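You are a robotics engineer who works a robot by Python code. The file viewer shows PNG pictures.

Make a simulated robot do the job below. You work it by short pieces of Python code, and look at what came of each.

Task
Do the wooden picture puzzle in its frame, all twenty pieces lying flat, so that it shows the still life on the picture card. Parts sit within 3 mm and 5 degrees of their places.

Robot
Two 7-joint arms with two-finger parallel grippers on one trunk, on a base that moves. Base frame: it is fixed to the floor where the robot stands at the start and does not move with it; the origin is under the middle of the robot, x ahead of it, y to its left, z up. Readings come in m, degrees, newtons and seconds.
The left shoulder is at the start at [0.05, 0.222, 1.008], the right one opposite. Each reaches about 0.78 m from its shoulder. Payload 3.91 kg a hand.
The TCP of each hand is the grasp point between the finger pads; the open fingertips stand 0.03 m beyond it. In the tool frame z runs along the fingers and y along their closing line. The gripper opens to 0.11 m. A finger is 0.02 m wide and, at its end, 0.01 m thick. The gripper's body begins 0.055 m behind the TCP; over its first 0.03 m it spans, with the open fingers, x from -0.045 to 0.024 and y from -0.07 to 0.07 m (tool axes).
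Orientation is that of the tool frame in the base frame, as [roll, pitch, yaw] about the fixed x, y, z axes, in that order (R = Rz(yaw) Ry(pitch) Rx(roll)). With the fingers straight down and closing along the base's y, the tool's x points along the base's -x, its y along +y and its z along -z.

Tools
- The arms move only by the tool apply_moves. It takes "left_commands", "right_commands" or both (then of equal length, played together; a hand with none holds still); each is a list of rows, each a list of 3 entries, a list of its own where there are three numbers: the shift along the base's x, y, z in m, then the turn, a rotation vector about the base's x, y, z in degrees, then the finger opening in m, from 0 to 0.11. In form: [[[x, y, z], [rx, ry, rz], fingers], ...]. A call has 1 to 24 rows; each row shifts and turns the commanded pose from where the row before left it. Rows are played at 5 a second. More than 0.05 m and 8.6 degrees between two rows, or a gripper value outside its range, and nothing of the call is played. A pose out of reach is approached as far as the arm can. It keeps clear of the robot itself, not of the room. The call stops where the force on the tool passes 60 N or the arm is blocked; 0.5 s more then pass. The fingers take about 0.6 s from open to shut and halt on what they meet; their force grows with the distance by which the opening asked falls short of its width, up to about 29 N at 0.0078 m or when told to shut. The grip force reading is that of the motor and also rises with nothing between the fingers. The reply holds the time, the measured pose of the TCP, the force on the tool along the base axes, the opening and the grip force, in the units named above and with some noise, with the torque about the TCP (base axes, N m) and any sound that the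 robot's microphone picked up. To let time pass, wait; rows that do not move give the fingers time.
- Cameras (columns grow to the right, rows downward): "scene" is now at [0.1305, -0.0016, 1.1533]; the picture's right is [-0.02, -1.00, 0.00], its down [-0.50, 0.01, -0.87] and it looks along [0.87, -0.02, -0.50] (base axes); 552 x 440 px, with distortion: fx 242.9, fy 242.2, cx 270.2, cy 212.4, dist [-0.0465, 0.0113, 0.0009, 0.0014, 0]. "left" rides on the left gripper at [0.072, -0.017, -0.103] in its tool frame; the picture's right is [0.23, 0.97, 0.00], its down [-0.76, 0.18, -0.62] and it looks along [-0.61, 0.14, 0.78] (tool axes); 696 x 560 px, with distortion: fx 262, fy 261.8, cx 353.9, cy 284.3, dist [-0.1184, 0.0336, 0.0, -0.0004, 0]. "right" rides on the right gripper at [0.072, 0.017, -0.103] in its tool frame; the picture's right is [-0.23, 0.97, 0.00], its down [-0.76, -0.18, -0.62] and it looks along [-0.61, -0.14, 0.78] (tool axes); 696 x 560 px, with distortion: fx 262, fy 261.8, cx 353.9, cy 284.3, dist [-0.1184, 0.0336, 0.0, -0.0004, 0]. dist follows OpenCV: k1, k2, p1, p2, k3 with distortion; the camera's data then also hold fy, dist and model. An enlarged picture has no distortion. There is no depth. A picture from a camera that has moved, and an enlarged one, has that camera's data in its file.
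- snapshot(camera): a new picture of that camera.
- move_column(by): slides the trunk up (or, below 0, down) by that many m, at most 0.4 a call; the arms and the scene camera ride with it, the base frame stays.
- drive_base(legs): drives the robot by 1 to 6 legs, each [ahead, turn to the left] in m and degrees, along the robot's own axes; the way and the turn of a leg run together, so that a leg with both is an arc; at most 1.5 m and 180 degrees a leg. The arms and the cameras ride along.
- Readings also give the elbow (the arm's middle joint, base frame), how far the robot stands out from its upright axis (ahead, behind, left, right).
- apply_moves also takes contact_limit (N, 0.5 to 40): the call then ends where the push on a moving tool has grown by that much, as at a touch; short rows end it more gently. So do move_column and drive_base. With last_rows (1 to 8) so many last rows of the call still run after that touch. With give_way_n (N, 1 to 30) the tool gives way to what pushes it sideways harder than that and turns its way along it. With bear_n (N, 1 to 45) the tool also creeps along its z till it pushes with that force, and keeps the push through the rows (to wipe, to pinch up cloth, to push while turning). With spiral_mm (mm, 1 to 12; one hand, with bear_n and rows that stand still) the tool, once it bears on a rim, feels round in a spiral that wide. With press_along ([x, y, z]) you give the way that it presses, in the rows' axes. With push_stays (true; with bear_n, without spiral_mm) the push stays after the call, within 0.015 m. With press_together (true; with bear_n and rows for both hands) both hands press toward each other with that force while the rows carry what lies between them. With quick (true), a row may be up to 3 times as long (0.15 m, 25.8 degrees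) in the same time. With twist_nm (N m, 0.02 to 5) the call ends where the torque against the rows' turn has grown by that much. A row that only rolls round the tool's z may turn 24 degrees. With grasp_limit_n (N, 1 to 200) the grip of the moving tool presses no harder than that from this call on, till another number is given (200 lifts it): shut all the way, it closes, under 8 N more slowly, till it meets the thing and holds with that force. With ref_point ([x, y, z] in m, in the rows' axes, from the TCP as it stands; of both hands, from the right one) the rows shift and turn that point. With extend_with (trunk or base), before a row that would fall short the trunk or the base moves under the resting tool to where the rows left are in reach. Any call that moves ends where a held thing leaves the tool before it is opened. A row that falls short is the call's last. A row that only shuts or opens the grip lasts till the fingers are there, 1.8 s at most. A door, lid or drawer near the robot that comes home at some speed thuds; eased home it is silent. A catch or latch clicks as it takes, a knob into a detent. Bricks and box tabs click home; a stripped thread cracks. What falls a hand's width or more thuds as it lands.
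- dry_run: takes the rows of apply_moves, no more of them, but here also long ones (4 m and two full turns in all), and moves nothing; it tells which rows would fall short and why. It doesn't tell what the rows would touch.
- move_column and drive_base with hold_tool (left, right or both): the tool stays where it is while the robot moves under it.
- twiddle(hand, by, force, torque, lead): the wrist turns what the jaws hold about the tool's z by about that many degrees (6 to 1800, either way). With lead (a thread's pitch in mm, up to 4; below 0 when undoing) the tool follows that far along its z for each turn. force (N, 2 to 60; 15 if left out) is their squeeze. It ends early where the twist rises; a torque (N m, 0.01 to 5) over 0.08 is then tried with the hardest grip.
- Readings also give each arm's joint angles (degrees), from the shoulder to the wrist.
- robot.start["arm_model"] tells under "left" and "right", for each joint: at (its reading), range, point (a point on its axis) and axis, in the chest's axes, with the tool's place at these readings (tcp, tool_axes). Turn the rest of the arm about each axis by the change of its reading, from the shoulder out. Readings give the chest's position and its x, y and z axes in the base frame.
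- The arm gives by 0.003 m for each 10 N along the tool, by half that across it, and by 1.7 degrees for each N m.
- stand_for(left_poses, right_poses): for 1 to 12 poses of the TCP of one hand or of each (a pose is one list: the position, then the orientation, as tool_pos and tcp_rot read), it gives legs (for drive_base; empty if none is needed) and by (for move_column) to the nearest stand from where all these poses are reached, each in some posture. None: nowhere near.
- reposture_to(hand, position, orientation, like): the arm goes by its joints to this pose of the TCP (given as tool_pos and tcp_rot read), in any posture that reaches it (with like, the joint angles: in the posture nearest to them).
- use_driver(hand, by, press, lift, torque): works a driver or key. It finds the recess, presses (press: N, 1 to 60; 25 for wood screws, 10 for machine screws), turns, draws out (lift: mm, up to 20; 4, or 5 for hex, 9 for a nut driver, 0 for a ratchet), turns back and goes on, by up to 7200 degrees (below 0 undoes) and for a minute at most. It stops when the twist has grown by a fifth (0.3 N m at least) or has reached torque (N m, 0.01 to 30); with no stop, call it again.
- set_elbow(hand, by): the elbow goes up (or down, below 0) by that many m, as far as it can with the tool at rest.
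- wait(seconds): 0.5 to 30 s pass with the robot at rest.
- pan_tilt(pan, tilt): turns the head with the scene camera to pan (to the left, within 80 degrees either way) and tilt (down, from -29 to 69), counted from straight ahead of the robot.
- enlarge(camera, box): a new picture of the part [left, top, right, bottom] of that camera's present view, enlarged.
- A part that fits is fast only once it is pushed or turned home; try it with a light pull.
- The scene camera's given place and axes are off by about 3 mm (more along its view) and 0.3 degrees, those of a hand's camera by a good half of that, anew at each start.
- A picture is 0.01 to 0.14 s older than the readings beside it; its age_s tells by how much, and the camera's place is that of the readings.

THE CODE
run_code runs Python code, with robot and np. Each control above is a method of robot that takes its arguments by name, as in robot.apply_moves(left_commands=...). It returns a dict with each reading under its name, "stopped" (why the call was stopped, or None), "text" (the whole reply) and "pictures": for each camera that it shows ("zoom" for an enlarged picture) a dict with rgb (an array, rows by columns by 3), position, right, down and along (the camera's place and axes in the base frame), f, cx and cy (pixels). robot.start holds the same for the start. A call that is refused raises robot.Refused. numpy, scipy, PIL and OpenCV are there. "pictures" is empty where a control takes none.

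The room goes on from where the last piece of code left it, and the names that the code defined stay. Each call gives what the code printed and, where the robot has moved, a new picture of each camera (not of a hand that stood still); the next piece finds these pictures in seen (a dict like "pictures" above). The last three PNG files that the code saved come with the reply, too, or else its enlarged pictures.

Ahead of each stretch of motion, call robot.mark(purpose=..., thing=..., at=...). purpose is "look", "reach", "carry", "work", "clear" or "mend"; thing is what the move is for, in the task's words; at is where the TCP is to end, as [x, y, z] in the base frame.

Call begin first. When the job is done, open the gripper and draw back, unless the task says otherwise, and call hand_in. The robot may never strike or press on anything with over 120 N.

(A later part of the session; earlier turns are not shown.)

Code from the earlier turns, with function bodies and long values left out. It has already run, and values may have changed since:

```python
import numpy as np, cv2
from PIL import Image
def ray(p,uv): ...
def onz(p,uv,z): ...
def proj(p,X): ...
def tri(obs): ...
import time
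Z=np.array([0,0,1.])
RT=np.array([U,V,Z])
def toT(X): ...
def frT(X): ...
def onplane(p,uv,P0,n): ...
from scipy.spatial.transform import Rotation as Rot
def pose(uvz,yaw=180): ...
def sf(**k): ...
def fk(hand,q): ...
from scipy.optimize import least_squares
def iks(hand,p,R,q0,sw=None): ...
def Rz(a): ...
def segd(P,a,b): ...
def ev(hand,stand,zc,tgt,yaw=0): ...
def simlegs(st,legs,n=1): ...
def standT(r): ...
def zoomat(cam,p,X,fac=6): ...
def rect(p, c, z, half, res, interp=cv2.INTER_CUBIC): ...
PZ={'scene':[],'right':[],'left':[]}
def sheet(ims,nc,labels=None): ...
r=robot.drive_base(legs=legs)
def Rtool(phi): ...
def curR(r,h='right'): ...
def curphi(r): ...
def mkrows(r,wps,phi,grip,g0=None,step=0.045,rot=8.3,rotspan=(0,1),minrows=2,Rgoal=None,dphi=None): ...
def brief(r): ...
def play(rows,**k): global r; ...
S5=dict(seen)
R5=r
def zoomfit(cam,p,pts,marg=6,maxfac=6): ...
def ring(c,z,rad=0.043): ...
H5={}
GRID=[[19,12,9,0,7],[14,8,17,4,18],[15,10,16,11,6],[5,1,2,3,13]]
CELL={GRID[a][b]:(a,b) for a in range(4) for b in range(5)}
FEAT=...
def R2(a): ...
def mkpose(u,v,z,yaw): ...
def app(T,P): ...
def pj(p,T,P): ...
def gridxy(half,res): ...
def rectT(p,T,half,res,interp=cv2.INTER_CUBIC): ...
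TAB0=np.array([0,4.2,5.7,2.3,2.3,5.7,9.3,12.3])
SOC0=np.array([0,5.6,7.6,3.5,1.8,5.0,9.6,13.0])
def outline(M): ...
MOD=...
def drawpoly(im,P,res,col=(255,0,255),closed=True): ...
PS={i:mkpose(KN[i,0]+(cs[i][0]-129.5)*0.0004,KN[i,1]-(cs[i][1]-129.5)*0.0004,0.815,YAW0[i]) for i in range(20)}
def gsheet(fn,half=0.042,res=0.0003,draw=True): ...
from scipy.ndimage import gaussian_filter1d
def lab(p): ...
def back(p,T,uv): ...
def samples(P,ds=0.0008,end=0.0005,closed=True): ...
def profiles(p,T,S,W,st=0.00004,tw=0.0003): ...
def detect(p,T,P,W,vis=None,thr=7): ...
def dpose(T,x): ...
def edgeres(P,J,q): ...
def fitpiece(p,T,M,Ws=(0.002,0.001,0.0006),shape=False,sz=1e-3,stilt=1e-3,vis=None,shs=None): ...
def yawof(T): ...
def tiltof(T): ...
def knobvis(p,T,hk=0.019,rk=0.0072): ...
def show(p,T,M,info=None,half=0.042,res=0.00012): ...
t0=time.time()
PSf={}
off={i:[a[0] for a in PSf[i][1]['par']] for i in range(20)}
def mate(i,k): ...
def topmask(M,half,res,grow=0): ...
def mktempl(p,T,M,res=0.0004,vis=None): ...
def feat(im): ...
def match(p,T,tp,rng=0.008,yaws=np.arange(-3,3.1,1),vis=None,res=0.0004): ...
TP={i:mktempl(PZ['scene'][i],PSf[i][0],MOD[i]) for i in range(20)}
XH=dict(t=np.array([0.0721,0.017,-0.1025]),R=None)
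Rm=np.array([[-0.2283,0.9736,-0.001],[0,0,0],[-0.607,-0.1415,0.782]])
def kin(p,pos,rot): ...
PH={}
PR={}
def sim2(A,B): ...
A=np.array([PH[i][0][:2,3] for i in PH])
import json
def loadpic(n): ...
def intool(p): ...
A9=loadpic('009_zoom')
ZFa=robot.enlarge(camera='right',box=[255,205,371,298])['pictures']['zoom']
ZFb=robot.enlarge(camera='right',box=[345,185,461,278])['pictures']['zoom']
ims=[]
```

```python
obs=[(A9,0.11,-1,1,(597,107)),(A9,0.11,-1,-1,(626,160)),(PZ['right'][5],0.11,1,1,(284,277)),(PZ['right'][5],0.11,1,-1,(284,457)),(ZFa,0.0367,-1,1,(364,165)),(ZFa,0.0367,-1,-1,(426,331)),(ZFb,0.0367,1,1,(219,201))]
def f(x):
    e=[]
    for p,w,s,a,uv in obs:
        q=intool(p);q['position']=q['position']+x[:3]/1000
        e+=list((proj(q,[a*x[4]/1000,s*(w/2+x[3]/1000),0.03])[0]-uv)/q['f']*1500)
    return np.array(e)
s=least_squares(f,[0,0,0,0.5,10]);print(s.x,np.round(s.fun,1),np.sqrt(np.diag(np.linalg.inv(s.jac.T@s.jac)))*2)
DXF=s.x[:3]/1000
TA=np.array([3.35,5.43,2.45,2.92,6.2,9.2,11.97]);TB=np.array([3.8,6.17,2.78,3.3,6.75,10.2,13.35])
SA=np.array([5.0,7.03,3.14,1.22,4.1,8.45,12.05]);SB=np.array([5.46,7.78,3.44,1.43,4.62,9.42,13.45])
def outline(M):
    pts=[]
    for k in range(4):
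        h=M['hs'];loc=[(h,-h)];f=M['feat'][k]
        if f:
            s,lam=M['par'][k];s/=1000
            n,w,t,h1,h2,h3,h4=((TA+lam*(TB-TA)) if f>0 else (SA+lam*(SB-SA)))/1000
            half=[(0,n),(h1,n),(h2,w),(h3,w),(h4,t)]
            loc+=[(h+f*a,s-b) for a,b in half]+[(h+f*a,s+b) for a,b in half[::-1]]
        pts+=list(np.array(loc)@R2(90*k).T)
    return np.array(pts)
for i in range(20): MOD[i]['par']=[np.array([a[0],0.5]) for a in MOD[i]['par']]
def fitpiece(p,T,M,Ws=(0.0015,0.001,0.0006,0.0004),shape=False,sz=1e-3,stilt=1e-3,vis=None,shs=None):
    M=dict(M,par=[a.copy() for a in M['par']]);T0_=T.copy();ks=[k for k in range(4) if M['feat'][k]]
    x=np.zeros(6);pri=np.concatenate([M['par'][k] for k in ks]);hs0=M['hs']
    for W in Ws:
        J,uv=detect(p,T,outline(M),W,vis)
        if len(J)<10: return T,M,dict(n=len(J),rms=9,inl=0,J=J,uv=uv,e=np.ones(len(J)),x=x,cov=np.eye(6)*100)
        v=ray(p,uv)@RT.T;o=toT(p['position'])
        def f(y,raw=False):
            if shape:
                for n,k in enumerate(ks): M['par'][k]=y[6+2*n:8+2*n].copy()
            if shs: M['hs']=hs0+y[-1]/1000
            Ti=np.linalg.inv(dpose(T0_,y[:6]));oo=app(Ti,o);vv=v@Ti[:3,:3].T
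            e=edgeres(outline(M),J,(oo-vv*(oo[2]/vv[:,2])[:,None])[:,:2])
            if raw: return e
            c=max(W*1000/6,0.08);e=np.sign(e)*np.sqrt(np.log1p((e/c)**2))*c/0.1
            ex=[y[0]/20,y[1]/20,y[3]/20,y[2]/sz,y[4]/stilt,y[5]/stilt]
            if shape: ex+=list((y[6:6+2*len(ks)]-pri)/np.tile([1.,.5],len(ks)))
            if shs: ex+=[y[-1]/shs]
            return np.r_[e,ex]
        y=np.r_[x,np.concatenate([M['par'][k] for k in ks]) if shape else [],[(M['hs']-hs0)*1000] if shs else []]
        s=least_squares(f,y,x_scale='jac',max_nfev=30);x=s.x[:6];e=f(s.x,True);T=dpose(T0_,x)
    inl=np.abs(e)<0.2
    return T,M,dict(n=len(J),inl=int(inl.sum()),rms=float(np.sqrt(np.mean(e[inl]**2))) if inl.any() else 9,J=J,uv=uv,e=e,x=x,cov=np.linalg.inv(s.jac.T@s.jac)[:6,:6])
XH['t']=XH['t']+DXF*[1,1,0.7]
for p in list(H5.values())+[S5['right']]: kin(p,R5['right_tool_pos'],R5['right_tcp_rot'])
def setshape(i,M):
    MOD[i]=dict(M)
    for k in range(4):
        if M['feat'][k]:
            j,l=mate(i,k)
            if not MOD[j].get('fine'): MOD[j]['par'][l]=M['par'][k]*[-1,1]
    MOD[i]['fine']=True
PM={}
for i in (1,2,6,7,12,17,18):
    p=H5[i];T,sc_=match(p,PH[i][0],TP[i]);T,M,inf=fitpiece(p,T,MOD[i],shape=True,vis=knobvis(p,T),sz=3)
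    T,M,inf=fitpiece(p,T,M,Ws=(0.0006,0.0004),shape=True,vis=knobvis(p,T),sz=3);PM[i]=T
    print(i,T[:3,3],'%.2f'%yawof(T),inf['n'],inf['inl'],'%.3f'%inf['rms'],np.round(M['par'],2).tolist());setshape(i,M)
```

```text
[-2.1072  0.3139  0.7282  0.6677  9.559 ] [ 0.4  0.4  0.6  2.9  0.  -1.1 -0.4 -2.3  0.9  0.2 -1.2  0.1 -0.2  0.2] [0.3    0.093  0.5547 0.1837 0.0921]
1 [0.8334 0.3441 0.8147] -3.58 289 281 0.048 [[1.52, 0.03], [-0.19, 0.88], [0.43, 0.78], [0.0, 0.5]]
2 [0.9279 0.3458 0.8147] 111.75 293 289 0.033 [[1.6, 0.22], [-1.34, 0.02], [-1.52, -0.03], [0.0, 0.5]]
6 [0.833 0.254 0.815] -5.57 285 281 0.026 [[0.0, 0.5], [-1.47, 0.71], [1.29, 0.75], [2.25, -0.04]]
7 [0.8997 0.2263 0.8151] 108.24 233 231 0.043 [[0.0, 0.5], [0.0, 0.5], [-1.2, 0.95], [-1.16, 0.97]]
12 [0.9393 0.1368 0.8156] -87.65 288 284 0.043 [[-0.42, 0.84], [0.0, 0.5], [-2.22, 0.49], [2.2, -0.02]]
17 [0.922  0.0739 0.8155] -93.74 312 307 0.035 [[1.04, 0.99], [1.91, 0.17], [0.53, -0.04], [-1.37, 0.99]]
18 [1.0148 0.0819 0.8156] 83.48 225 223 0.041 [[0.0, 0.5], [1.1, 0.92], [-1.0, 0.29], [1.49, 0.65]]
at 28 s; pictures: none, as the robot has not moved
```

```python
TPH={7:mktempl(H5[7],PM[7],MOD[7])}
tgt=PM[7][:3,3]+[0,0,0.033]
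rows,X,Rs=mkrows(r,[tgt],curphi(r),0.028,g0=0.036,step=0.015)
robot.mark(purpose='reach',thing='puzzle piece (top right corner)',at=list(frT(tgt)))
play(rows,contact_limit=5);brief(r)
def shot(pts,marg=3):
    base=kin(dict(CAM0),r['right_tool_pos'],r['right_tcp_rot'])
    return kin(zoomfit('right',base,pts,marg),r['right_tool_pos'],r['right_tcp_rot'])
CAM0={k:v for k,v in S5['right'].items() if k!='lab'}
G0=shot(ring(PM[7][:2,3],0.815));T,M,inf=fitpiece(G0,PM[7],MOD[7],vis=knobvis(G0,PM[7]),sz=3,stilt=2);print(T[:3,3],yawof(T),tiltof(T),inf['inl'])
if not r['stopped']:
    play([[[0,0,0],[0,0,0],0.0]],grasp_limit_n=14);brief(r)
    G1=shot(ring(PM[7][:2,3],0.815))
    Image.fromarray(np.hstack([G0['rgb'],G1['rgb']])).save('a.png')
```

```text
TCP [0.8989 0.2269 0.8512] phi 204.80 rot [179.9, 0.1, -169.5] F [-0.1, 0.2, 0.5] w 0.0283 0.0 
 q [84.1, 87.7, -118.8, 98.3, -96.1, 55.9, -47.4] elbow [1.1109 0.1179 1.2043] chest z 1.216 stand [  0.8743  -0.3502 144.9003] stop None
[0.8984 0.2257 0.8168] 108.1993973181788 [-0.0574  0.0772] 141
TCP [0.8997 0.227  0.8499] phi 204.80 rot [-180.0, 0.1, -169.5] F [-0.3, 0.2, 0.0] w 0.0111 12.9 
 q [84.2, 87.9, -118.7, 98.5, -96.2, 56.1, -47.4] elbow [1.1109 0.1179 1.2043] chest z 1.216 stand [  0.8743  -0.3502 144.9003] stop None
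at 32 s; pictures: scene, right, a.png
```

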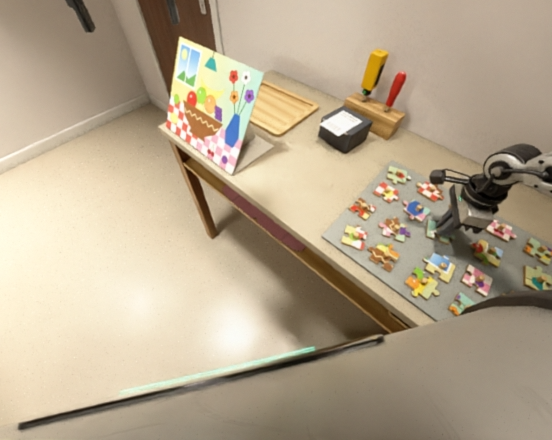

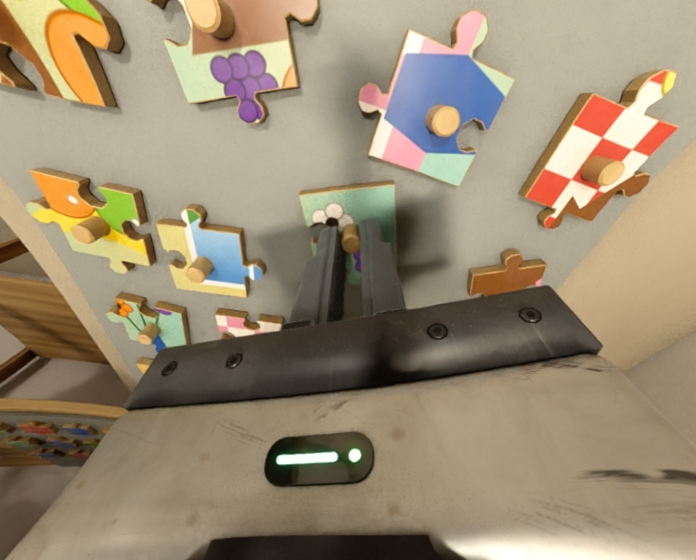

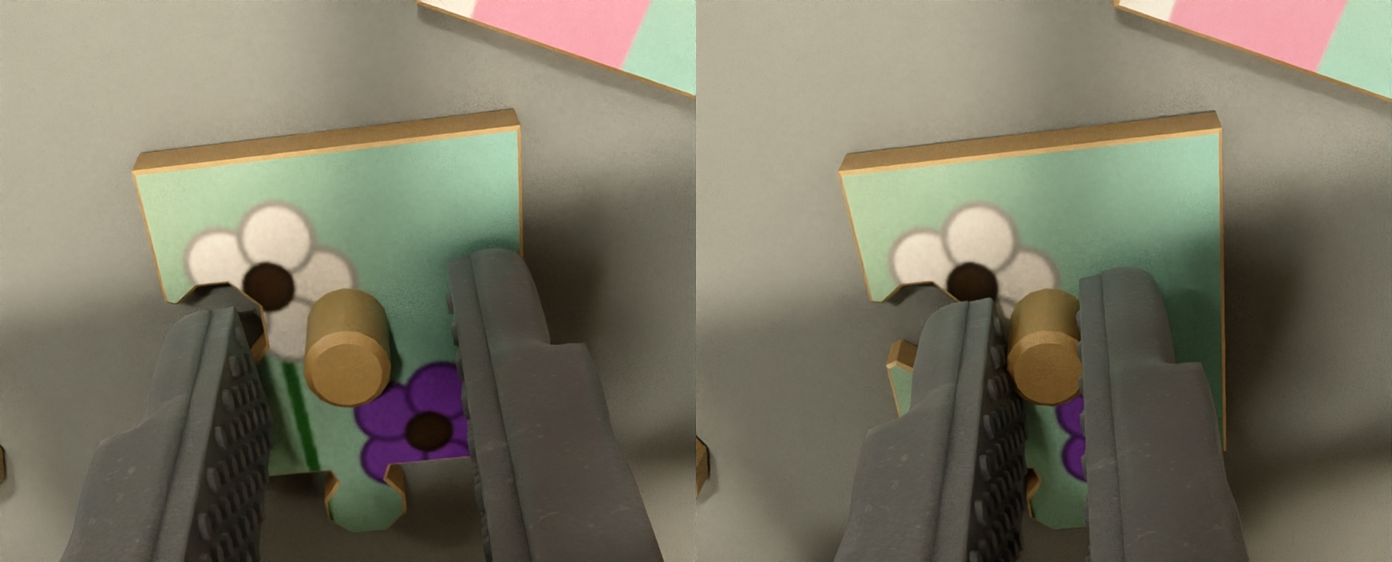

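```python
x=robot.enlarge(camera='right',box=[250,150,450,310]);print(x.keys())
x=robot.snapshot(camera='right');print(x.keys());print(x['text'][:400])
def fresh():
    global r
    x=robot.snapshot(camera='right')
    return x
def toolT(p):
    T=np.eye(4);T[:3,:3]=RT@Rot.from_euler('xyz',p['tcp'][1],degrees=True).as_matrix();T[:3,3]=toT(p['tcp'][0]);return T
def fboxes(w):
    B=[]
    for s in (1,-1):
        for x,t,z0,z1 in ((0.0112,0.0125,0.0,0.031),(0.0125,0.0185,-0.03,0.014),(0.014,0.024,-0.06,-0.012)):
            y=sorted([s*(w/2-0.0008),s*(w/2+t)]);B.append(([-x,y[0],z0],[x,y[1],z1]))
    B.append(([-0.05,-0.085,-0.1],[0.026,0.085,-0.054]))
    return B
def handvis(p,w):
    Ti=np.linalg.inv(toolT(p));o=XH['t'];B=fboxes(w)
    def vis(X):
        d=app(Ti,X)-o;d[np.abs(d)<1e-9]=1e-9;ok=np.ones(len(X),bool)
        for lo,hi in B:
            a=(np.array(lo)-o)/d;b=(np.array(hi)-o)/d
            t0=np.minimum(a,b).max(1);t1=np.maximum(a,b).min(1);ok&=~((t0<t1)&(t1>0)&(t0<1))
        return ok
    return vis
def both(*f): return lambda X: np.all([g(X) for g in f],0)
v=both(handvis(G1,0.0111),knobvis(G1,PM[7],0.013))
T,M,inf=fitpiece(G1,PM[7],MOD[7],vis=v,sz=3,stilt=2);print(T[:3,3],yawof(T),tiltof(T),inf['n'],inf['inl'],inf['rms'],np.sqrt(np.diag(inf['cov'])))
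im=show(G1,T,M,inf,half=0.05,res=0.00015);G=gridxy(0.05,0.00015);m=v(app(T,G.reshape(-1,2))).reshape(G.shape[:2]);im[~m]=im[~m]//2+np.uint8([0,0,90])
Image.fromarray(im).save('a.png')
HELD=np.linalg.inv(toolT(G1))@T;print(HELD)
```

```text
dict_keys(['stopped', 'text', '3.32 times; it has an f, cx and cy of its own', 'pictures'])
dict_keys(['stopped', 'text', 'taken', 'pictures'])
taken
[0.8987 0.2266 0.815 ] 108.11323223498228 [ 0.0744 -0.4161] 120 120 0.028326504376534084 [0.0198 0.04   0.1546 0.1427 0.3889 0.454 ]
[[-0.1165  0.9932  0.0001  0.0012]
 [ 0.9932  0.1165 -0.0071  0.    ]
 [-0.0071 -0.0007 -1.      0.0349]
 [ 0.      0.      0.      1.    ]]
at 32 s; pictures: a.png
```

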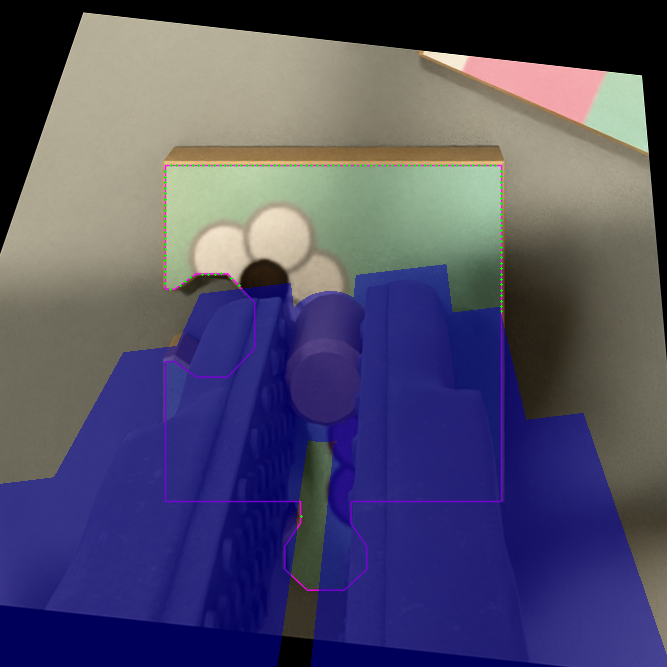

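```python
q=intool(G1)
for uv in [(384,275),(455,272),(470,300),(476,362),(507,365),(552,562),(294,298),(235,318),(212,405),(172,428),(138,562)]:
    print(uv,np.round(onplane(q,uv,np.array([0.0095,0,0]),np.array([1.,0,0]))[0]*1000,1))
def boxd(P,lo,hi): return np.linalg.norm(np.maximum(np.maximum(np.array(lo)-P,P-np.array(hi)),0),axis=1)
from scipy.spatial import cKDTree
cp=np.r_[np.array([[u,0.015+0.145*t,0.80+0.255*t] for u in np.linspace(0.03,0.41,77) for t in np.linspace(0,1,52)]),
         np.array([[u,0.2-0.07*t,0.80+0.2*t] for u in np.linspace(0.03,0.41,39) for t in np.linspace(0,1,30)])]
CARD=cKDTree(cp)
def obst(P):
    return dict(card=CARD.query(P)[0],box=boxd(P,[0.455,0.315,0.8],[0.60,0.45,0.885]),drv=boxd(P,[0.46,0.485,0.8],[0.66,0.57,1.04]),wall=0.59-P[:,1],shelf=1.44-P[:,0])
HP=np.array([[x,y,z,0.003] for x in (-0.045,0.024) for y in (-0.075,-0.035,0,0.035,0.075) for z in (-0.055,-0.09,-0.12)]+[[0.081,0.019,-0.113,0.022],[0,0,-0.135,0.052],[0,0,-0.19,0.052]]+[[0,0,0.039,0.0]]+[[0.04*np.cos(a),0.04*np.sin(a),0.043,0] for a in np.arange(8)*np.pi/4])
def shoulder(st,zc=1.216): return np.r_[np.array(st[:2])+R2(st[2])@[0.05,-0.2222],zc]
def elbowat(S,W,k):
    d=np.linalg.norm(W-S);e=(W-S)/d;rad=np.sqrt(max(0.294**2-d*d/4,0));h=np.cross(e,Z);h/=np.linalg.norm(h);up=np.cross(h,e)
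    return (S+W)/2+rad*(np.sqrt(1-k*k)*h+k*up)
def clear(st,X,phi,k=0.0):
    R=RT@Rtool(phi);P=HP[:,:3]@R.T+X;rad=list(HP[:,3])
    S=shoulder(st);W=np.array(X)+[0,0,0.19];E=elbowat(S,W,k);t=np.linspace(0,1,12)[:,None]
    P=np.r_[P,S+(E-S)*t,E+(W-E)*t];rad=np.r_[rad,[0.06]*12,np.linspace(0.06,0.045,12)]
    return {n:float((d-rad).min()) for n,d in obst(P).items()}
def minclear(L):
    return {n:round(min(c[n] for c in L),3) for n in L[0]}
def posture(st,X):
    S=shoulder(st);D=np.array(X)+[0,0,0.19]-S
    return np.linalg.norm(D),(np.degrees(np.arctan2(D[1],D[0]))-st[2]+180)%360-180
def ride(st0,st1,X):
    return np.r_[np.array(st1[:2])+R2(st1[2]-st0[2])@(np.array(X[:2])-st0[:2]),X[2]]
RC=1.4;CC=np.array([0.36,-1.66])
def oncirc(u):
    a=np.arcsin((u-CC[0])/RC);return np.array([u,CC[1]+RC*np.cos(a),180-np.degrees(a)])
FR=mkpose(0.2125,0.354,0.8195,1.4)
def slot(i,F=None):
    a,b=CELL[i];return (FR if F is None else F)@mkpose((b-2)*0.052,(1.5-a)*0.052,0,0)
for row in GRID:
    for i in row:
        X=slot(i)[:3,3]+[0,0,0.034];Y=PSf[i][0][:3,3]+[0.004,-0.004,0.033]
        okf=[u for u in np.arange(0.3,0.8,0.01) if posture(oncirc(u),X)[0]<0.55 and min(clear(oncirc(u),X,110).values())>0.03]
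        okm=[u for u in np.arange(0.6,1.06,0.01) if 0.31<posture(oncirc(u),Y)[0]<0.555 and posture(oncirc(u),Y)[1]>-80]
        print(i,CELL[i],'frame u %.2f-%.2f'%(min(okf),max(okf)) if okf else None,'mat u %.2f-%.2f'%(min(okm),max(okm)) if okm else None)
```

```text
(384, 275) [ 9.5  6.4 31.4]
(455, 272) [ 9.5 16.2 27.5]
(470, 300) [ 9.5 17.5 18.5]
(476, 362) [ 9.5 16.8  2.8]
(507, 365) [ 9.5 20.2  0.7]
(552, 562) [  9.5  20.3 -33.9]
(294, 298) [ 9.5 -6.5 30.3]
(235, 318) [  9.5 -14.9  28. ]
(212, 405) [  9.5 -15.6   5.4]
(172, 428) [  9.5 -20.2   1.8]
(138, 562) [  9.5 -20.1 -23. ]
19 (0, 0) frame u 0.30-0.38 mat u 0.98-1.06
12 (0, 1) frame u 0.30-0.42 mat u 0.86-1.06
9 (0, 2) frame u 0.34-0.46 mat u 0.96-1.06
0 (0, 3) frame u 0.37-0.50 mat u 0.70-0.90
7 (0, 4) frame u 0.35-0.54 mat u 0.82-1.06
14 (1, 0) frame u 0.30-0.45 mat u 0.97-1.06
8 (1, 1) frame u 0.34-0.49 mat u 0.90-1.06
17 (1, 2) frame u 0.37-0.53 mat u 0.96-1.06
4 (1, 3) frame u 0.35-0.57 mat u 0.94-0.96
18 (1, 4) frame u 0.35-0.61 mat u 0.96-1.06
15 (2, 0) frame u 0.32-0.50 mat u 0.88-1.06
10 (2, 1) frame u 0.36-0.54 mat u 0.76-1.03
16 (2, 2) frame u 0.37-0.58 mat u 0.92-1.06
11 (2, 3) frame u 0.38-0.62 mat u 0.78-1.06
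6 (2, 4) frame u 0.38-0.65 mat u 0.78-1.02
5 (3, 0) frame u 0.34-0.51 mat u 0.71-0.97
1 (3, 1) frame u 0.37-0.56 mat u 0.77-0.93
2 (3, 2) frame u 0.40-0.59 mat u 0.83-0.95
3 (3, 3) frame u 0.43-0.64 mat u 0.88-0.97
13 (3, 4) frame u 0.44-0.69 mat u 0.91-1.06
at 32 s; pictures: none, as the robot has not moved
```

```python
def fboxes(w):
    B=[]
    for s in (1,-1):
        for x,t,z0,z1 in ((0.0103,0.0122,-0.01,0.0312),(0.0108,0.0155,-0.06,0.003)):
            y=sorted([s*(w/2-0.0004),s*(w/2+t)]);B.append(([-x,y[0],z0],[x,y[1],z1]))
    B.append(([-0.05,-0.085,-0.1],[0.026,0.085,-0.054]))
    return B
def legs_to(st,goal):
    def err(L): 
        e=simlegs(st,L)[-1]-goal;t=R2(goal[2]).T@e[:2];return np.array([t[0]/0.012,t[1]/0.008,e[2]/2.5])
    d0=(goal[:2]-st[:2])@R2(st[2])[:,0]
    s=least_squares(lambda x:err([x]),[d0,goal[2]-st[2]])
    if np.abs(s.fun).max()<1.3: return [list(map(float,np.round(s.x,4)))]
    s=least_squares(lambda x:np.r_[err([x[:2],x[2:]])*3,x[1]/40,x[3]/40,(x[0]-x[2])/1.0],[d0/2,0,d0/2,0])
    return [list(map(float,np.round(s.x[:2],4))),list(map(float,np.round(s.x[2:],4)))]
def plan_carry(st,legs,Xend,phiend):
    path=np.r_[[st],simlegs(st,legs,12)];e=path[-1]
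    Xs=[ride(e,s,Xend) for s in path];ph=[phiend+s[2]-e[2] for s in path]
    return Xs[0],ph[0],minclear([clear(s,x,p) for s,x,p in zip(path,Xs,ph)]),Xs
st=standT(r);goal=oncirc(0.52);legs=legs_to(st,goal);print(legs,simlegs(st,legs))
phiP=(curphi(r)+yawof(FR)-yawof(T))%360;print(phiP)
Xc,phic,mc,Xs=plan_carry(st,legs,np.array([0.315,0.335,0.96]),phiP);print(Xc,phic,mc,posture(st,Xc));print(np.array(Xs)[::3])
X0=toT(r['right_tool_pos'])
rows,X,Rs=mkrows(r,[X0+[0,0,0.10],Xc],phic,0.0,rotspan=(0.12,1))
print(len(rows),X[:5],minclear([clear(st,x,180) for x in X]),robot.dry_run(right_commands=rows)['text'])
```

```text
[[0.0495, 19.7227], [0.3158, 8.8148]] [[  0.8297  -0.3292 164.623 ]
 [  0.52    -0.2692 173.4378]]
98.08704521420334
[0.9828 0.2785 0.96  ] 69.54954521420339 {'card': 0.114, 'box': 0.032, 'drv': 0.058, 'wall': 0.15, 'shelf': 0.205} (np.float64(0.4238876676788018), np.float64(-57.86640116409619))
[[0.9828 0.2785 0.96  ]
 [0.918  0.2922 0.96  ]
 [0.8522 0.3002 0.96  ]
 [0.7859 0.3026 0.96  ]
 [0.7197 0.2992 0.96  ]
 [0.6191 0.314  0.96  ]
 [0.5181 0.3249 0.96  ]
 [0.4166 0.3319 0.96  ]
 [0.315  0.335  0.96  ]]
19 [[0.8997 0.227  0.8499]
 [0.8997 0.227  0.8523]
 [0.8999 0.2271 0.8596]
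 [0.9006 0.2275 0.8693]
 [0.9017 0.2282 0.8789]] {'card': 0.398, 'box': 0.22, 'drv': 0.265, 'wall': 0.233, 'shelf': 0.205} every row is in reach
at 32 s; pictures: scene
```

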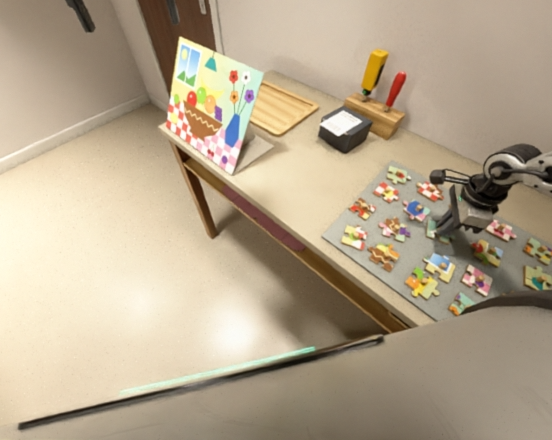

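```python
rows,X,Rs=mkrows(r,[X0+[0,0,0.10],Xc],phic,0.0,rotspan=(0.16,1))
robot.mark(purpose='carry',thing='puzzle piece (top right corner)',at=list(frT([0.315,0.335,0.96])))
play(rows);brief(r)
if not r['stopped'] and r['right_gripper_width']>0.008:
    r=robot.drive_base(legs=legs);print(r['text'].split('\n')[-3:]);brief(r)
    robot.mark(purpose='look',thing='frame and picture card',at=list(r['right_tool_pos']))
    r=robot.pan_tilt(pan=-50,tilt=45);brief(r)
```

```text
TCP [0.9824 0.2795 0.9594] phi 69.50 rot [-179.9, -0.1, 55.2] F [-0.8, 0.0, 0.4] w 0.0111 13.1 
 q [92.4, 103.5, -103.9, 94.9, -91.4, 78.3, 66.8] elbow [1.1739 0.0698 1.209 ] chest z 1.2151 stand [  0.8743  -0.3502 144.9003] stop None
['chest position: [0.8456, -0.6824, 1.2148]', 'chest axes: [[-0.9344, 0.3562, -0.0003], [-0.3562, -0.9344, 0.0], [-0.0003, 0.0001, 1.0]]', 'head pan, tilt: [-11.9, 55.0]']
TCP [0.3124 0.3345 0.9598] phi 98.50 rot [-179.8, 0.0, 84.2] F [-0.3, 1.8, 0.1] w 0.0111 12.6 
 q [92.3, 103.6, -103.8, 94.9, -91.5, 78.3, 66.5] elbow [0.5855 0.2409 1.2075] chest z 1.2148 stand [  0.5203  -0.2711 173.6003] stop None
TCP [0.3121 0.3346 0.9599] phi 98.50 rot [-179.8, 0.0, 84.2] F [0.8, 0.0, -0.6] w 0.0111 12.7 
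 q [92.3, 103.6, -103.8, 94.9, -91.5, 78.3, 66.5] elbow [0.5822 0.2415 1.2076] chest z 1.2148 stand [  0.5198  -0.271  173.6003] stop None
at 41 s; pictures: scene, right, left
```

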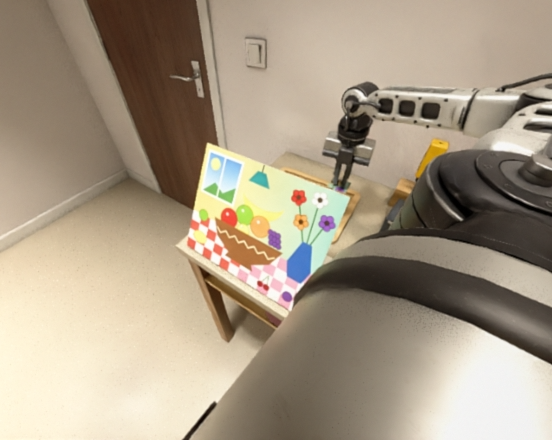

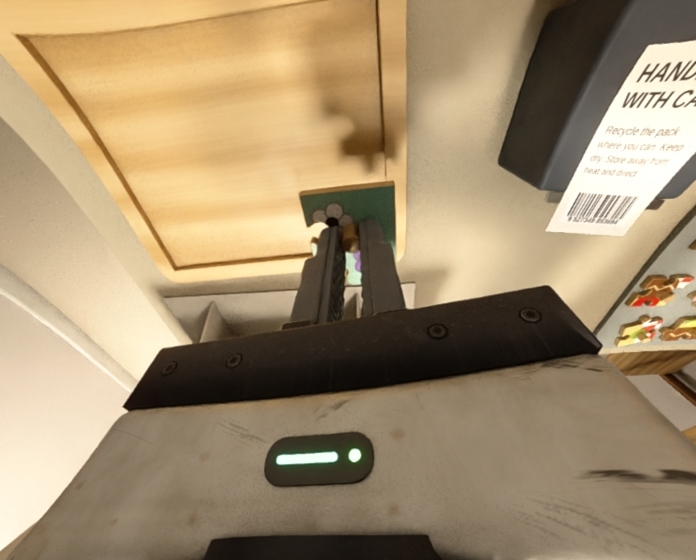

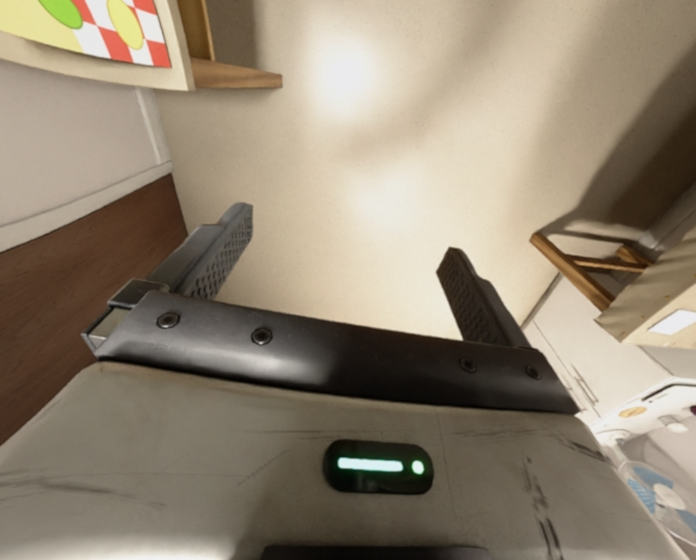

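```python
S6=kin(dict(seen['right']),r['right_tool_pos'],r['right_tcp_rot'])
def framepts(F,c,h=0.035): return frT(app(F,np.array(c)+[[-h,-h],[h,-h],[h,h],[-h,h]]))
cs_=[(-0.13,0.104),(0,0.104),(0.13,0.104),(-0.13,0),(0.13,0.02),(-0.13,-0.104),(0,-0.104)]
FZ=[shot(framepts(FR,c,0.05),0) for c in cs_]
ims=[]
for p,c in zip(FZ,cs_):
    im=rectT(p,FR@mkpose(*c,0,0),0.035,0.0002);drawpoly(im,np.array([[.13,-.104],[.13,.104],[-.13,.104],[-.13,-.104]])-c,0.0002);ims.append(im)
Image.fromarray(sheet(ims,4)).save('a.png')
Image.fromarray(FZ[2]['rgb']).save('b.png')
```

```text
at 41 s; pictures: a.png, b.png
```

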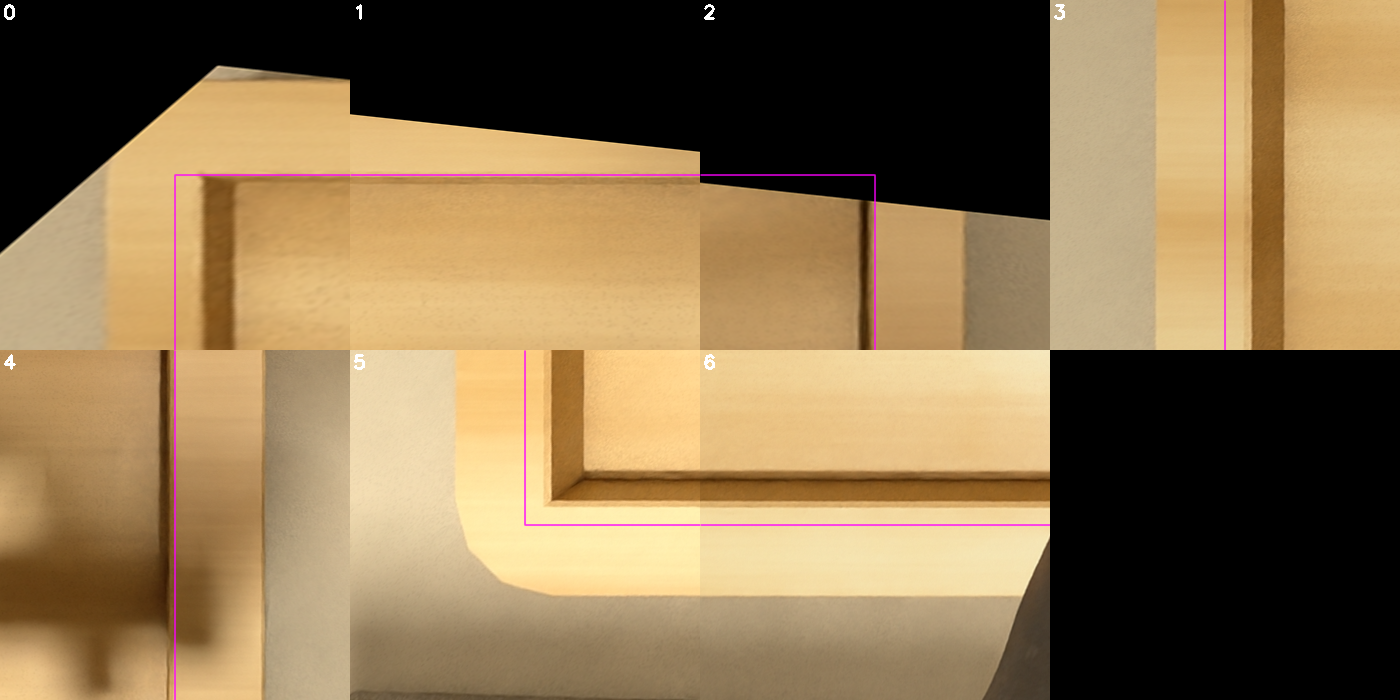

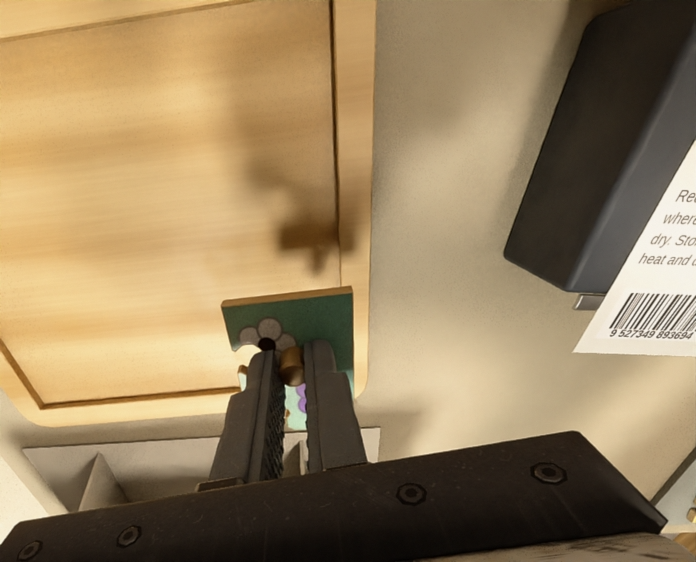

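```python
def inview(p,pts,m=0):
    c=(np.array(pts)-p['position'])@np.array([p['right'],p['down'],p['along']]).T
    uv=proj(p,pts);H,W=p['rgb'].shape[:2]
    return (c[:,2]>0.01)&(np.hypot(c[:,0],c[:,1])<2.0*c[:,2])&(uv[:,0]>m)&(uv[:,0]<W-m)&(uv[:,1]>m)&(uv[:,1]<H-m)
def shot(pts,marg=3):
    base=kin(dict(CAM0),r['right_tool_pos'],r['right_tcp_rot']);pts=np.array(pts);ok=inview(base,pts,-15)
    if ok.sum()<2: return None
    return kin(zoomfit('right',base,pts[ok],marg),r['right_tool_pos'],r['right_tcp_rot'])
def patch(F,c,h): return frT(app(F,np.array(c)+gridxy(h,h/3).reshape(-1,2)*1.2))
FR=mkpose(0.2125,0.3545,0.8148,1.4)
cs_=[(-0.12,0.095),(-0.04,0.10),(0.04,0.10),(0.135,0.06),(0.135,-0.01),(-0.135,0.03),(-0.135,-0.035),(-0.11,-0.104),(-0.02,-0.11)]
FZ=[shot(patch(FR,c,0.036),0) for c in cs_]
def sideprof(p,F,k,t0,t1,a=(0.13,0.104)):
    n=R2(90*k)[:,0];t=R2(90*k)[:,1];h=a[k%2]
    S=np.array([[0,*(n*h+t*s),*n] for s in np.arange(t0,t1,0.001)])
    d,v,ok,mpp=profiles(p,F,S,0.022,st=0.00005);return d,v[ok].mean(0),ok.sum()
import matplotlib
```

```text
Traceback (most recent call last):
  File "code31", line 18, in <module>
    import matplotlib
ModuleNotFoundError: No module named 'matplotlib'
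at 41 s; pictures: 135_zoom.png, 136_zoom.png, 137_zoom.png
```

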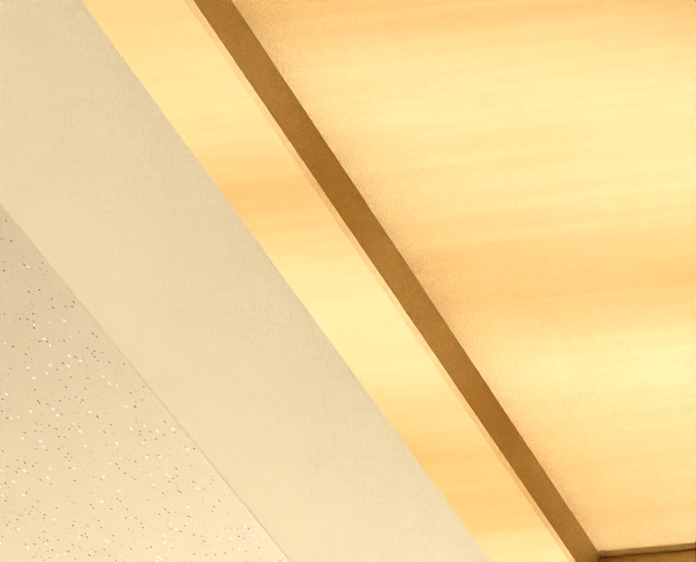

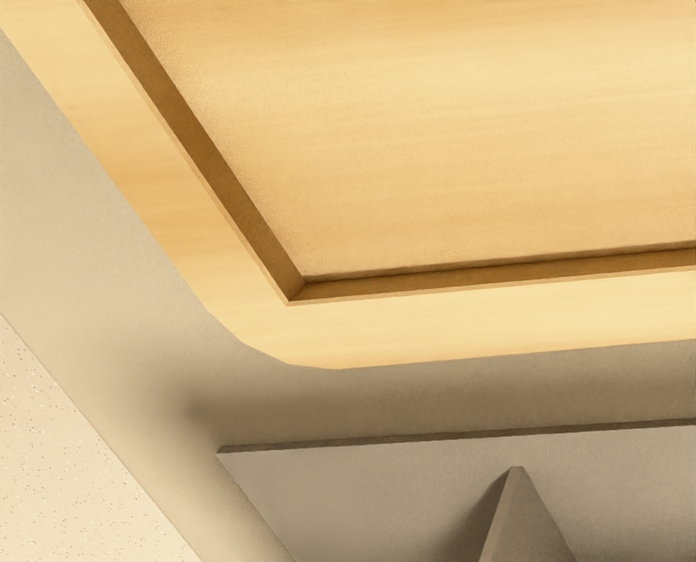

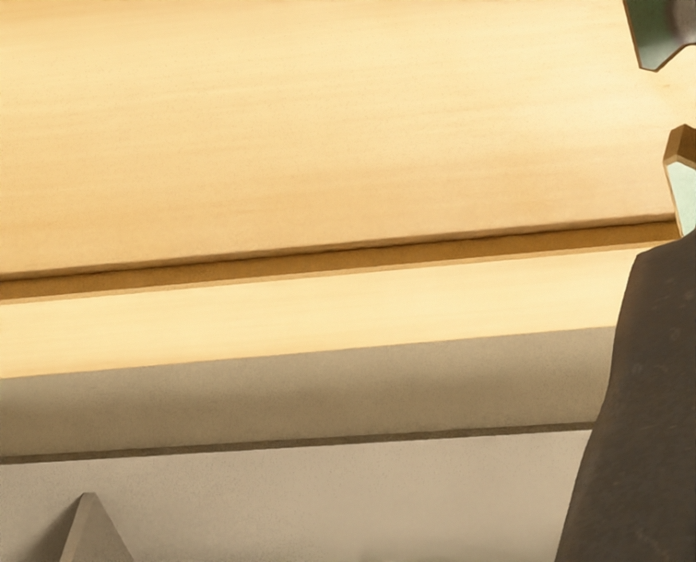

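```python
ims=[]
for j,k,s in [(1,1,0.04),(2,1,-0.03),(3,0,0.06),(4,0,0.0),(5,2,-0.03),(6,2,0.035),(7,3,-0.10),(8,3,-0.02)]:
    F=FR@mkpose(0,0,0,90*k)@mkpose((0.13,0.104)[k%2]+0.005,s,0,0)
    im=rectT(FZ[j],F,(0.017,0.004),0.00005);im[:30,240]=(255,0,255)
    for m in range(-5,23): im[-8:,240+m*20]=0 if m%5 else 255
    ims.append(im)
Image.fromarray(sheet(ims,2)).save('a.png')
print(app(np.linalg.inv(FR),toT(FZ[0]['position'])))
```

```text
Traceback (most recent call last):
  File "code32", line 6, in <module>
    for m in range(-5,23): im[-8:,240+m*20]=0 if m%5 else 255
                           ~~^^^^^^^^^^^^^^
IndexError: index 680 is out of bounds for axis 1 with size 680
at 41 s; pictures: none, as the robot has not moved
```

```python
ims=[]
for j,k,s in [(1,1,0.04),(2,1,-0.03),(3,0,0.06),(4,0,0.0),(5,2,-0.03),(6,2,0.035),(7,3,-0.10),(8,3,-0.02)]:
    F=FR@mkpose(0,0,0,90*k)@mkpose((0.13,0.104)[k%2]+0.005,s,0,0)
    im=rectT(FZ[j],F,(0.017,0.003),0.00005);im[:30,240]=(255,0,255)
    for m in range(-10,22): im[-8:,240+m*20]=0 if m%5 else 255
    ims.append(im)
Image.fromarray(sheet(ims,2)).save('a.png')
print(app(np.linalg.inv(FR),toT(FZ[0]['position'])))
```

```text
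[0.108  0.0493 0.247 ]
at 41 s; pictures: a.png
```

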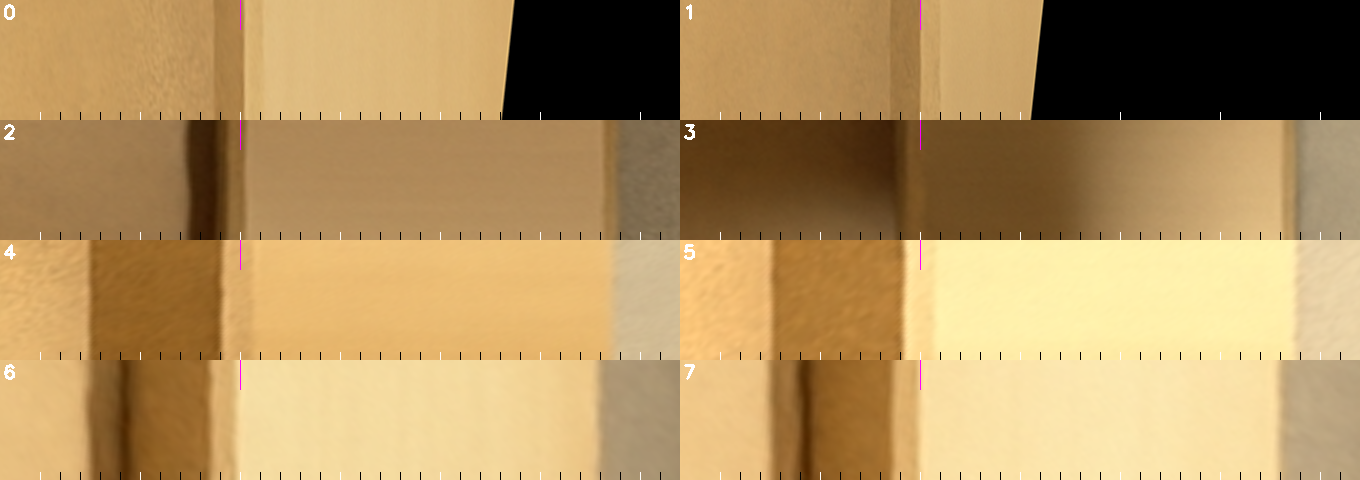

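```python
FD=dict(a=np.array([0.1302,0.1042]),rim=0.01795)
def flines(k,o,fd):
    """lines (offset, z, weight, name) of side k seen from camera o (frame coordinates)"""
    a=fd['a'][k%2];n=R2(90*k)[:,0];oc=o[:2]@n;L=[(a+0.0008,0,1.0)]
    sl=(a-oc)/o[2]
    if sl>-0.7: L.append((a,-0.0008,1.0))
    L.append((a+0.0008+fd['rim'],0,1.0))
    if abs((a+0.02-oc)/o[2])<0.55: L.append((a+0.0016+fd['rim'],-0.0008,0.7))
    if sl>0.15: L.append((a,-0.008,0.5))
    return L
def fdetect(p,F,vis,W=0.0015,fd=None,covered=None):
    fd=fd or FD;o=app(np.linalg.inv(F),toT(p['position']));out=[]
    for k in range(4):
        n=R2(90*k)[:,0];t=R2(90*k)[:,1];a=fd['a'][k%2];b=fd['a'][1-k%2];oc=o[:2]@n
        ss=np.arange(-b+0.005,b-0.0049,0.004)
        base=np.array([n*a+t*s for s in ss])
        ok=inview(p,frT(app(F,base)),3)|inview(p,frT(app(F,base+n*0.019)),3)
        if not ok.any(): continue
        ss=ss[ok];L=flines(k,o,fd);D=np.array([oc+(x-oc)*o[2]/(o[2]-z) for x,z,w in L])
        G=[];OK=[]
        for dd in D:
            S=np.array([[0,*(n*dd+t*s),*n] for s in ss]);d,v,okk,mpp=profiles(p,F,S,W+0.0003,tw=0.0015)
            for e in (-0.002,0.002): okk&=vis(app(F,S[:,1:3]+n*e+t*e))&vis(app(F,S[:,1:3]+n*e-t*e))
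            okk&=inview(p,frT(app(F,S[:,1:3])),3)&(mpp<0.0006)
            st_=d[1]-d[0];sg=max(np.median(mpp)*0.6,0.00007)
            g=np.linalg.norm(gaussian_filter1d(v*[0.7,1,1],sg/st_,axis=1,order=1),axis=2)/st_*0.0003
            G.append(g);OK.append(okk)
        G=np.array(G);OK=np.array(OK)
        if covered is not None:
            cv_=np.array([covered(n*(a-0.02)+t*s) for s in ss])
            for li,(x,z,w) in enumerate(L):
                if z<-0.005: OK[li]&=~cv_
        if OK.sum()<4: continue
        sc=(np.log1p(G/1.0)*OK[...,None]*np.array([w for _,_,w in L])[:,None,None]).sum(0)
        sc=gaussian_filter1d(gaussian_filter1d(sc,3,axis=0,mode='nearest'),1.5,axis=1);sc[:,np.abs(d)>W]=-1
        m0=sc.argmax(1)
        for li in range(len(L)):
            for j in np.where(OK[li])[0]:
                if OK[:,j].sum()<2 and W>0.0008: continue
                lo=max(m0[j]-6,1);m=lo+G[li,j,lo:m0[j]+7].argmax();g=G[li,j]
                if m+1>=len(d) or g[m]<1.2 or g[m]<g[m-1] or g[m]<g[m+1]: continue
                oo=0.5*(g[m-1]-g[m+1])/(g[m-1]-2*g[m]+g[m+1]-1e-9)
                uv=pj(p,F,np.array([n*(D[li]+d[m]+oo*st_)+t*ss[j]]))[0]
                out.append([k,L[li][0]-a-(fd['rim'] if L[li][0]-a>0.01 else 0),L[li][0]-a>0.01,L[li][1],*uv,L[li][2]*min(1,g[m]/4),ss[j]])
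    return np.array(out).reshape(-1,8)
def fres(p,F,O,fd,v=None):
    if v is None: v=ray(p,O[:,4:6])@RT.T
    Fi=np.linalg.inv(F);o=app(Fi,toT(p['position']));v=v@Fi[:3,:3].T
    q=o+v*((O[:,3]-o[2])/v[:,2])[:,None];k=O[:,0].astype(int);n=np.array([[1,0],[0,1],[-1,0],[0,-1]])[k]
    return ((q[:,:2]*n).sum(1)-fd['a'][k%2]-O[:,1]-O[:,2]*fd['rim'])*1000
def rob(e,c): return np.sign(e)*np.sqrt(np.log1p((e/c)**2))*c
def fitframe(ps,F,viss,Ws=(0.002,0.001,0.0005),sz=3,stilt=0.15,sa=1e-3,srim=1e-3,covered=None):
    F0=F.copy();y=np.zeros(9);fd=dict(FD)
    for W in Ws:
        Os=[fdetect(p,F,v,W,fd,covered) for p,v in zip(ps,viss)];vs=[ray(p,O[:,4:6])@RT.T if len(O) else None for p,O in zip(ps,Os)]
        def mk(y): return dpose(F0,y[:6]),dict(a=FD['a']+y[6:8]/1000,rim=FD['rim']+y[8]/1000)
        def f(y,raw=False):
            F,fd=mk(y);e=np.concatenate([fres(p,F,O,fd,v) for p,O,v in zip(ps,Os,vs) if len(O)])
            if raw: return e
            w=np.concatenate([O[:,6] for O in Os])
            return np.r_[rob(e,max(W*200,0.1))*w/0.15,y[0]/10,y[1]/10,y[3]/2,y[2]/sz,y[4]/stilt,y[5]/stilt,y[6:8]/sa,y[8]/srim]
        s=least_squares(f,y,x_scale='jac');y=s.x;F,fd=mk(y)
    return F,fd,dict(O=np.concatenate(Os),e=f(y,True),y=y,sd=np.sqrt(np.diag(np.linalg.inv(s.jac.T@s.jac))),Os=Os)
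from scipy.spatial import ConvexHull
def prismvis(p,T,M,grow=0.001):
    P=outline(M);Pc=np.float32(P*1000).reshape(-1,1,2);Ti=np.linalg.inv(T);o=app(Ti,toT(p['position']))
    m=topmask(M,0.05,0.0005,int(round((grow+0.0004)/0.0005)))
    def vis(X):
        Y=app(Ti,X);ok=np.ones(len(X),bool)
        for z in (0,-0.003,-0.0055,-0.008):
            t=(z-o[2])/(Y[:,2]-o[2]);q=o+(Y-o)*t[:,None]
            ix=np.clip(np.round(q[:,0]/0.0005+99.5).astype(int),0,199);iy=np.clip(np.round(-q[:,1]/0.0005+99.5).astype(int),0,199)
            ok&=~((m[iy,ix]>0)&(t<0.997))
        return ok
    return vis
def fstat(inf):
    O,e=inf['O'],inf['e'];s=''
    for k in range(4):
        for key in sorted(set(map(tuple,np.round(O[O[:,0]==k][:,1:4],5)))):
            m=(O[:,0]==k)&(np.abs(O[:,1:4]-key).max(1)<1e-5);s+=' k%d(%.1f,%d,%.1f):%d %.2f|'%(k,key[0]*1000,key[1],key[2]*1000,m.sum(),np.median(e[m]))
        s+='\n'
    return s
def measheld(i,H0,w):
    T=toolT(kin(dict(CAM0),r['right_tool_pos'],r['right_tcp_rot']))@H0
    p=shot(frT(app(T,outline(MOD[i]))),4);v=both(handvis(p,w),knobvis(p,T,0.013))
    T,M,inf=fitpiece(p,T,MOD[i],vis=v,sz=1,stilt=1.5,Ws=(0.002,0.001,0.0006,0.0004))
    return p,T,inf,np.linalg.inv(toolT(p))@T
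def hs_(H): return 'pos %s yaw %.2f tilt %s'%(np.round(H[:3,3]*1000,2),yawof(H),np.round(tiltof(H),2))
G2,Th,inf,H2=measheld(7,HELD,0.0111);print(hs_(HELD));print(hs_(H2),inf['n'],inf['inl'],inf['rms'])
vs=[both(handvis(p,0.0111),prismvis(p,Th,MOD[7])) for p in FZ]
F1,fd,fi=fitframe(FZ,FR,vs,sa=1e-3,srim=1,stilt=0.5);print(F1[:3,3],yawof(F1),tiltof(F1),fd,fi['sd']);print(fstat(fi))
F2,fd2,fi2=fitframe(FZ,F1,vs,sa=1,sz=1e-3,srim=1,stilt=0.5,Ws=(0.0005,));print(F2[:3,3],yawof(F2),tiltof(F2),fd2,fi2['sd'])
```

```text
pos [ 1.15  0.05 34.92] yaw 96.69 tilt [ 0.01 -0.41]
pos [ 1.12  0.04 34.93] yaw 96.78 tilt [-0.02 -0.39] 166 160 0.01793241841077356
[0.2118 0.3548 0.8137] 1.3077729818738142 [ 0.033 -0.008] {'a': array([0.1302, 0.1042]), 'rim': np.float64(0.018034626340564647)} [0.0213 0.0174 0.0329 0.0089 0.0123 0.0201 0.001  0.001  0.0164]
 k0(0.0,0,-0.8):34 -0.00| k0(0.8,0,0.0):34 0.03| k0(0.8,1,0.0):39 -0.02| k0(1.6,1,-0.8):39 -0.05|
 k1(0.0,0,-8.0):72 0.03| k1(0.0,0,-0.8):72 0.01| k1(0.8,0,0.0):69 0.01| k1(0.8,1,0.0):2 0.00| k1(1.6,1,-0.8):1 0.00|
 k2(0.0,0,-8.0):85 0.03| k2(0.0,0,-0.8):83 -0.01| k2(0.8,0,0.0):83 0.00| k2(0.8,1,0.0):77 -0.01|
 k3(0.0,0,-8.0):41 0.25| k3(0.0,0,-0.8):53 -0.02| k3(0.8,0,0.0):53 -0.02| k3(0.8,1,0.0):52 0.09|

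[0.2118 0.3548 0.8137] 1.2979553496855676 [ 0.0674 -0.0204] {'a': array([0.1302, 0.1042]), 'rim': np.float64(0.018034876643016035)} [0.035  0.0203 0.001  0.0099 0.0139 0.0249 0.0259 0.0141 0.0165]
at 41 s; pictures: 138_zoom.png
```

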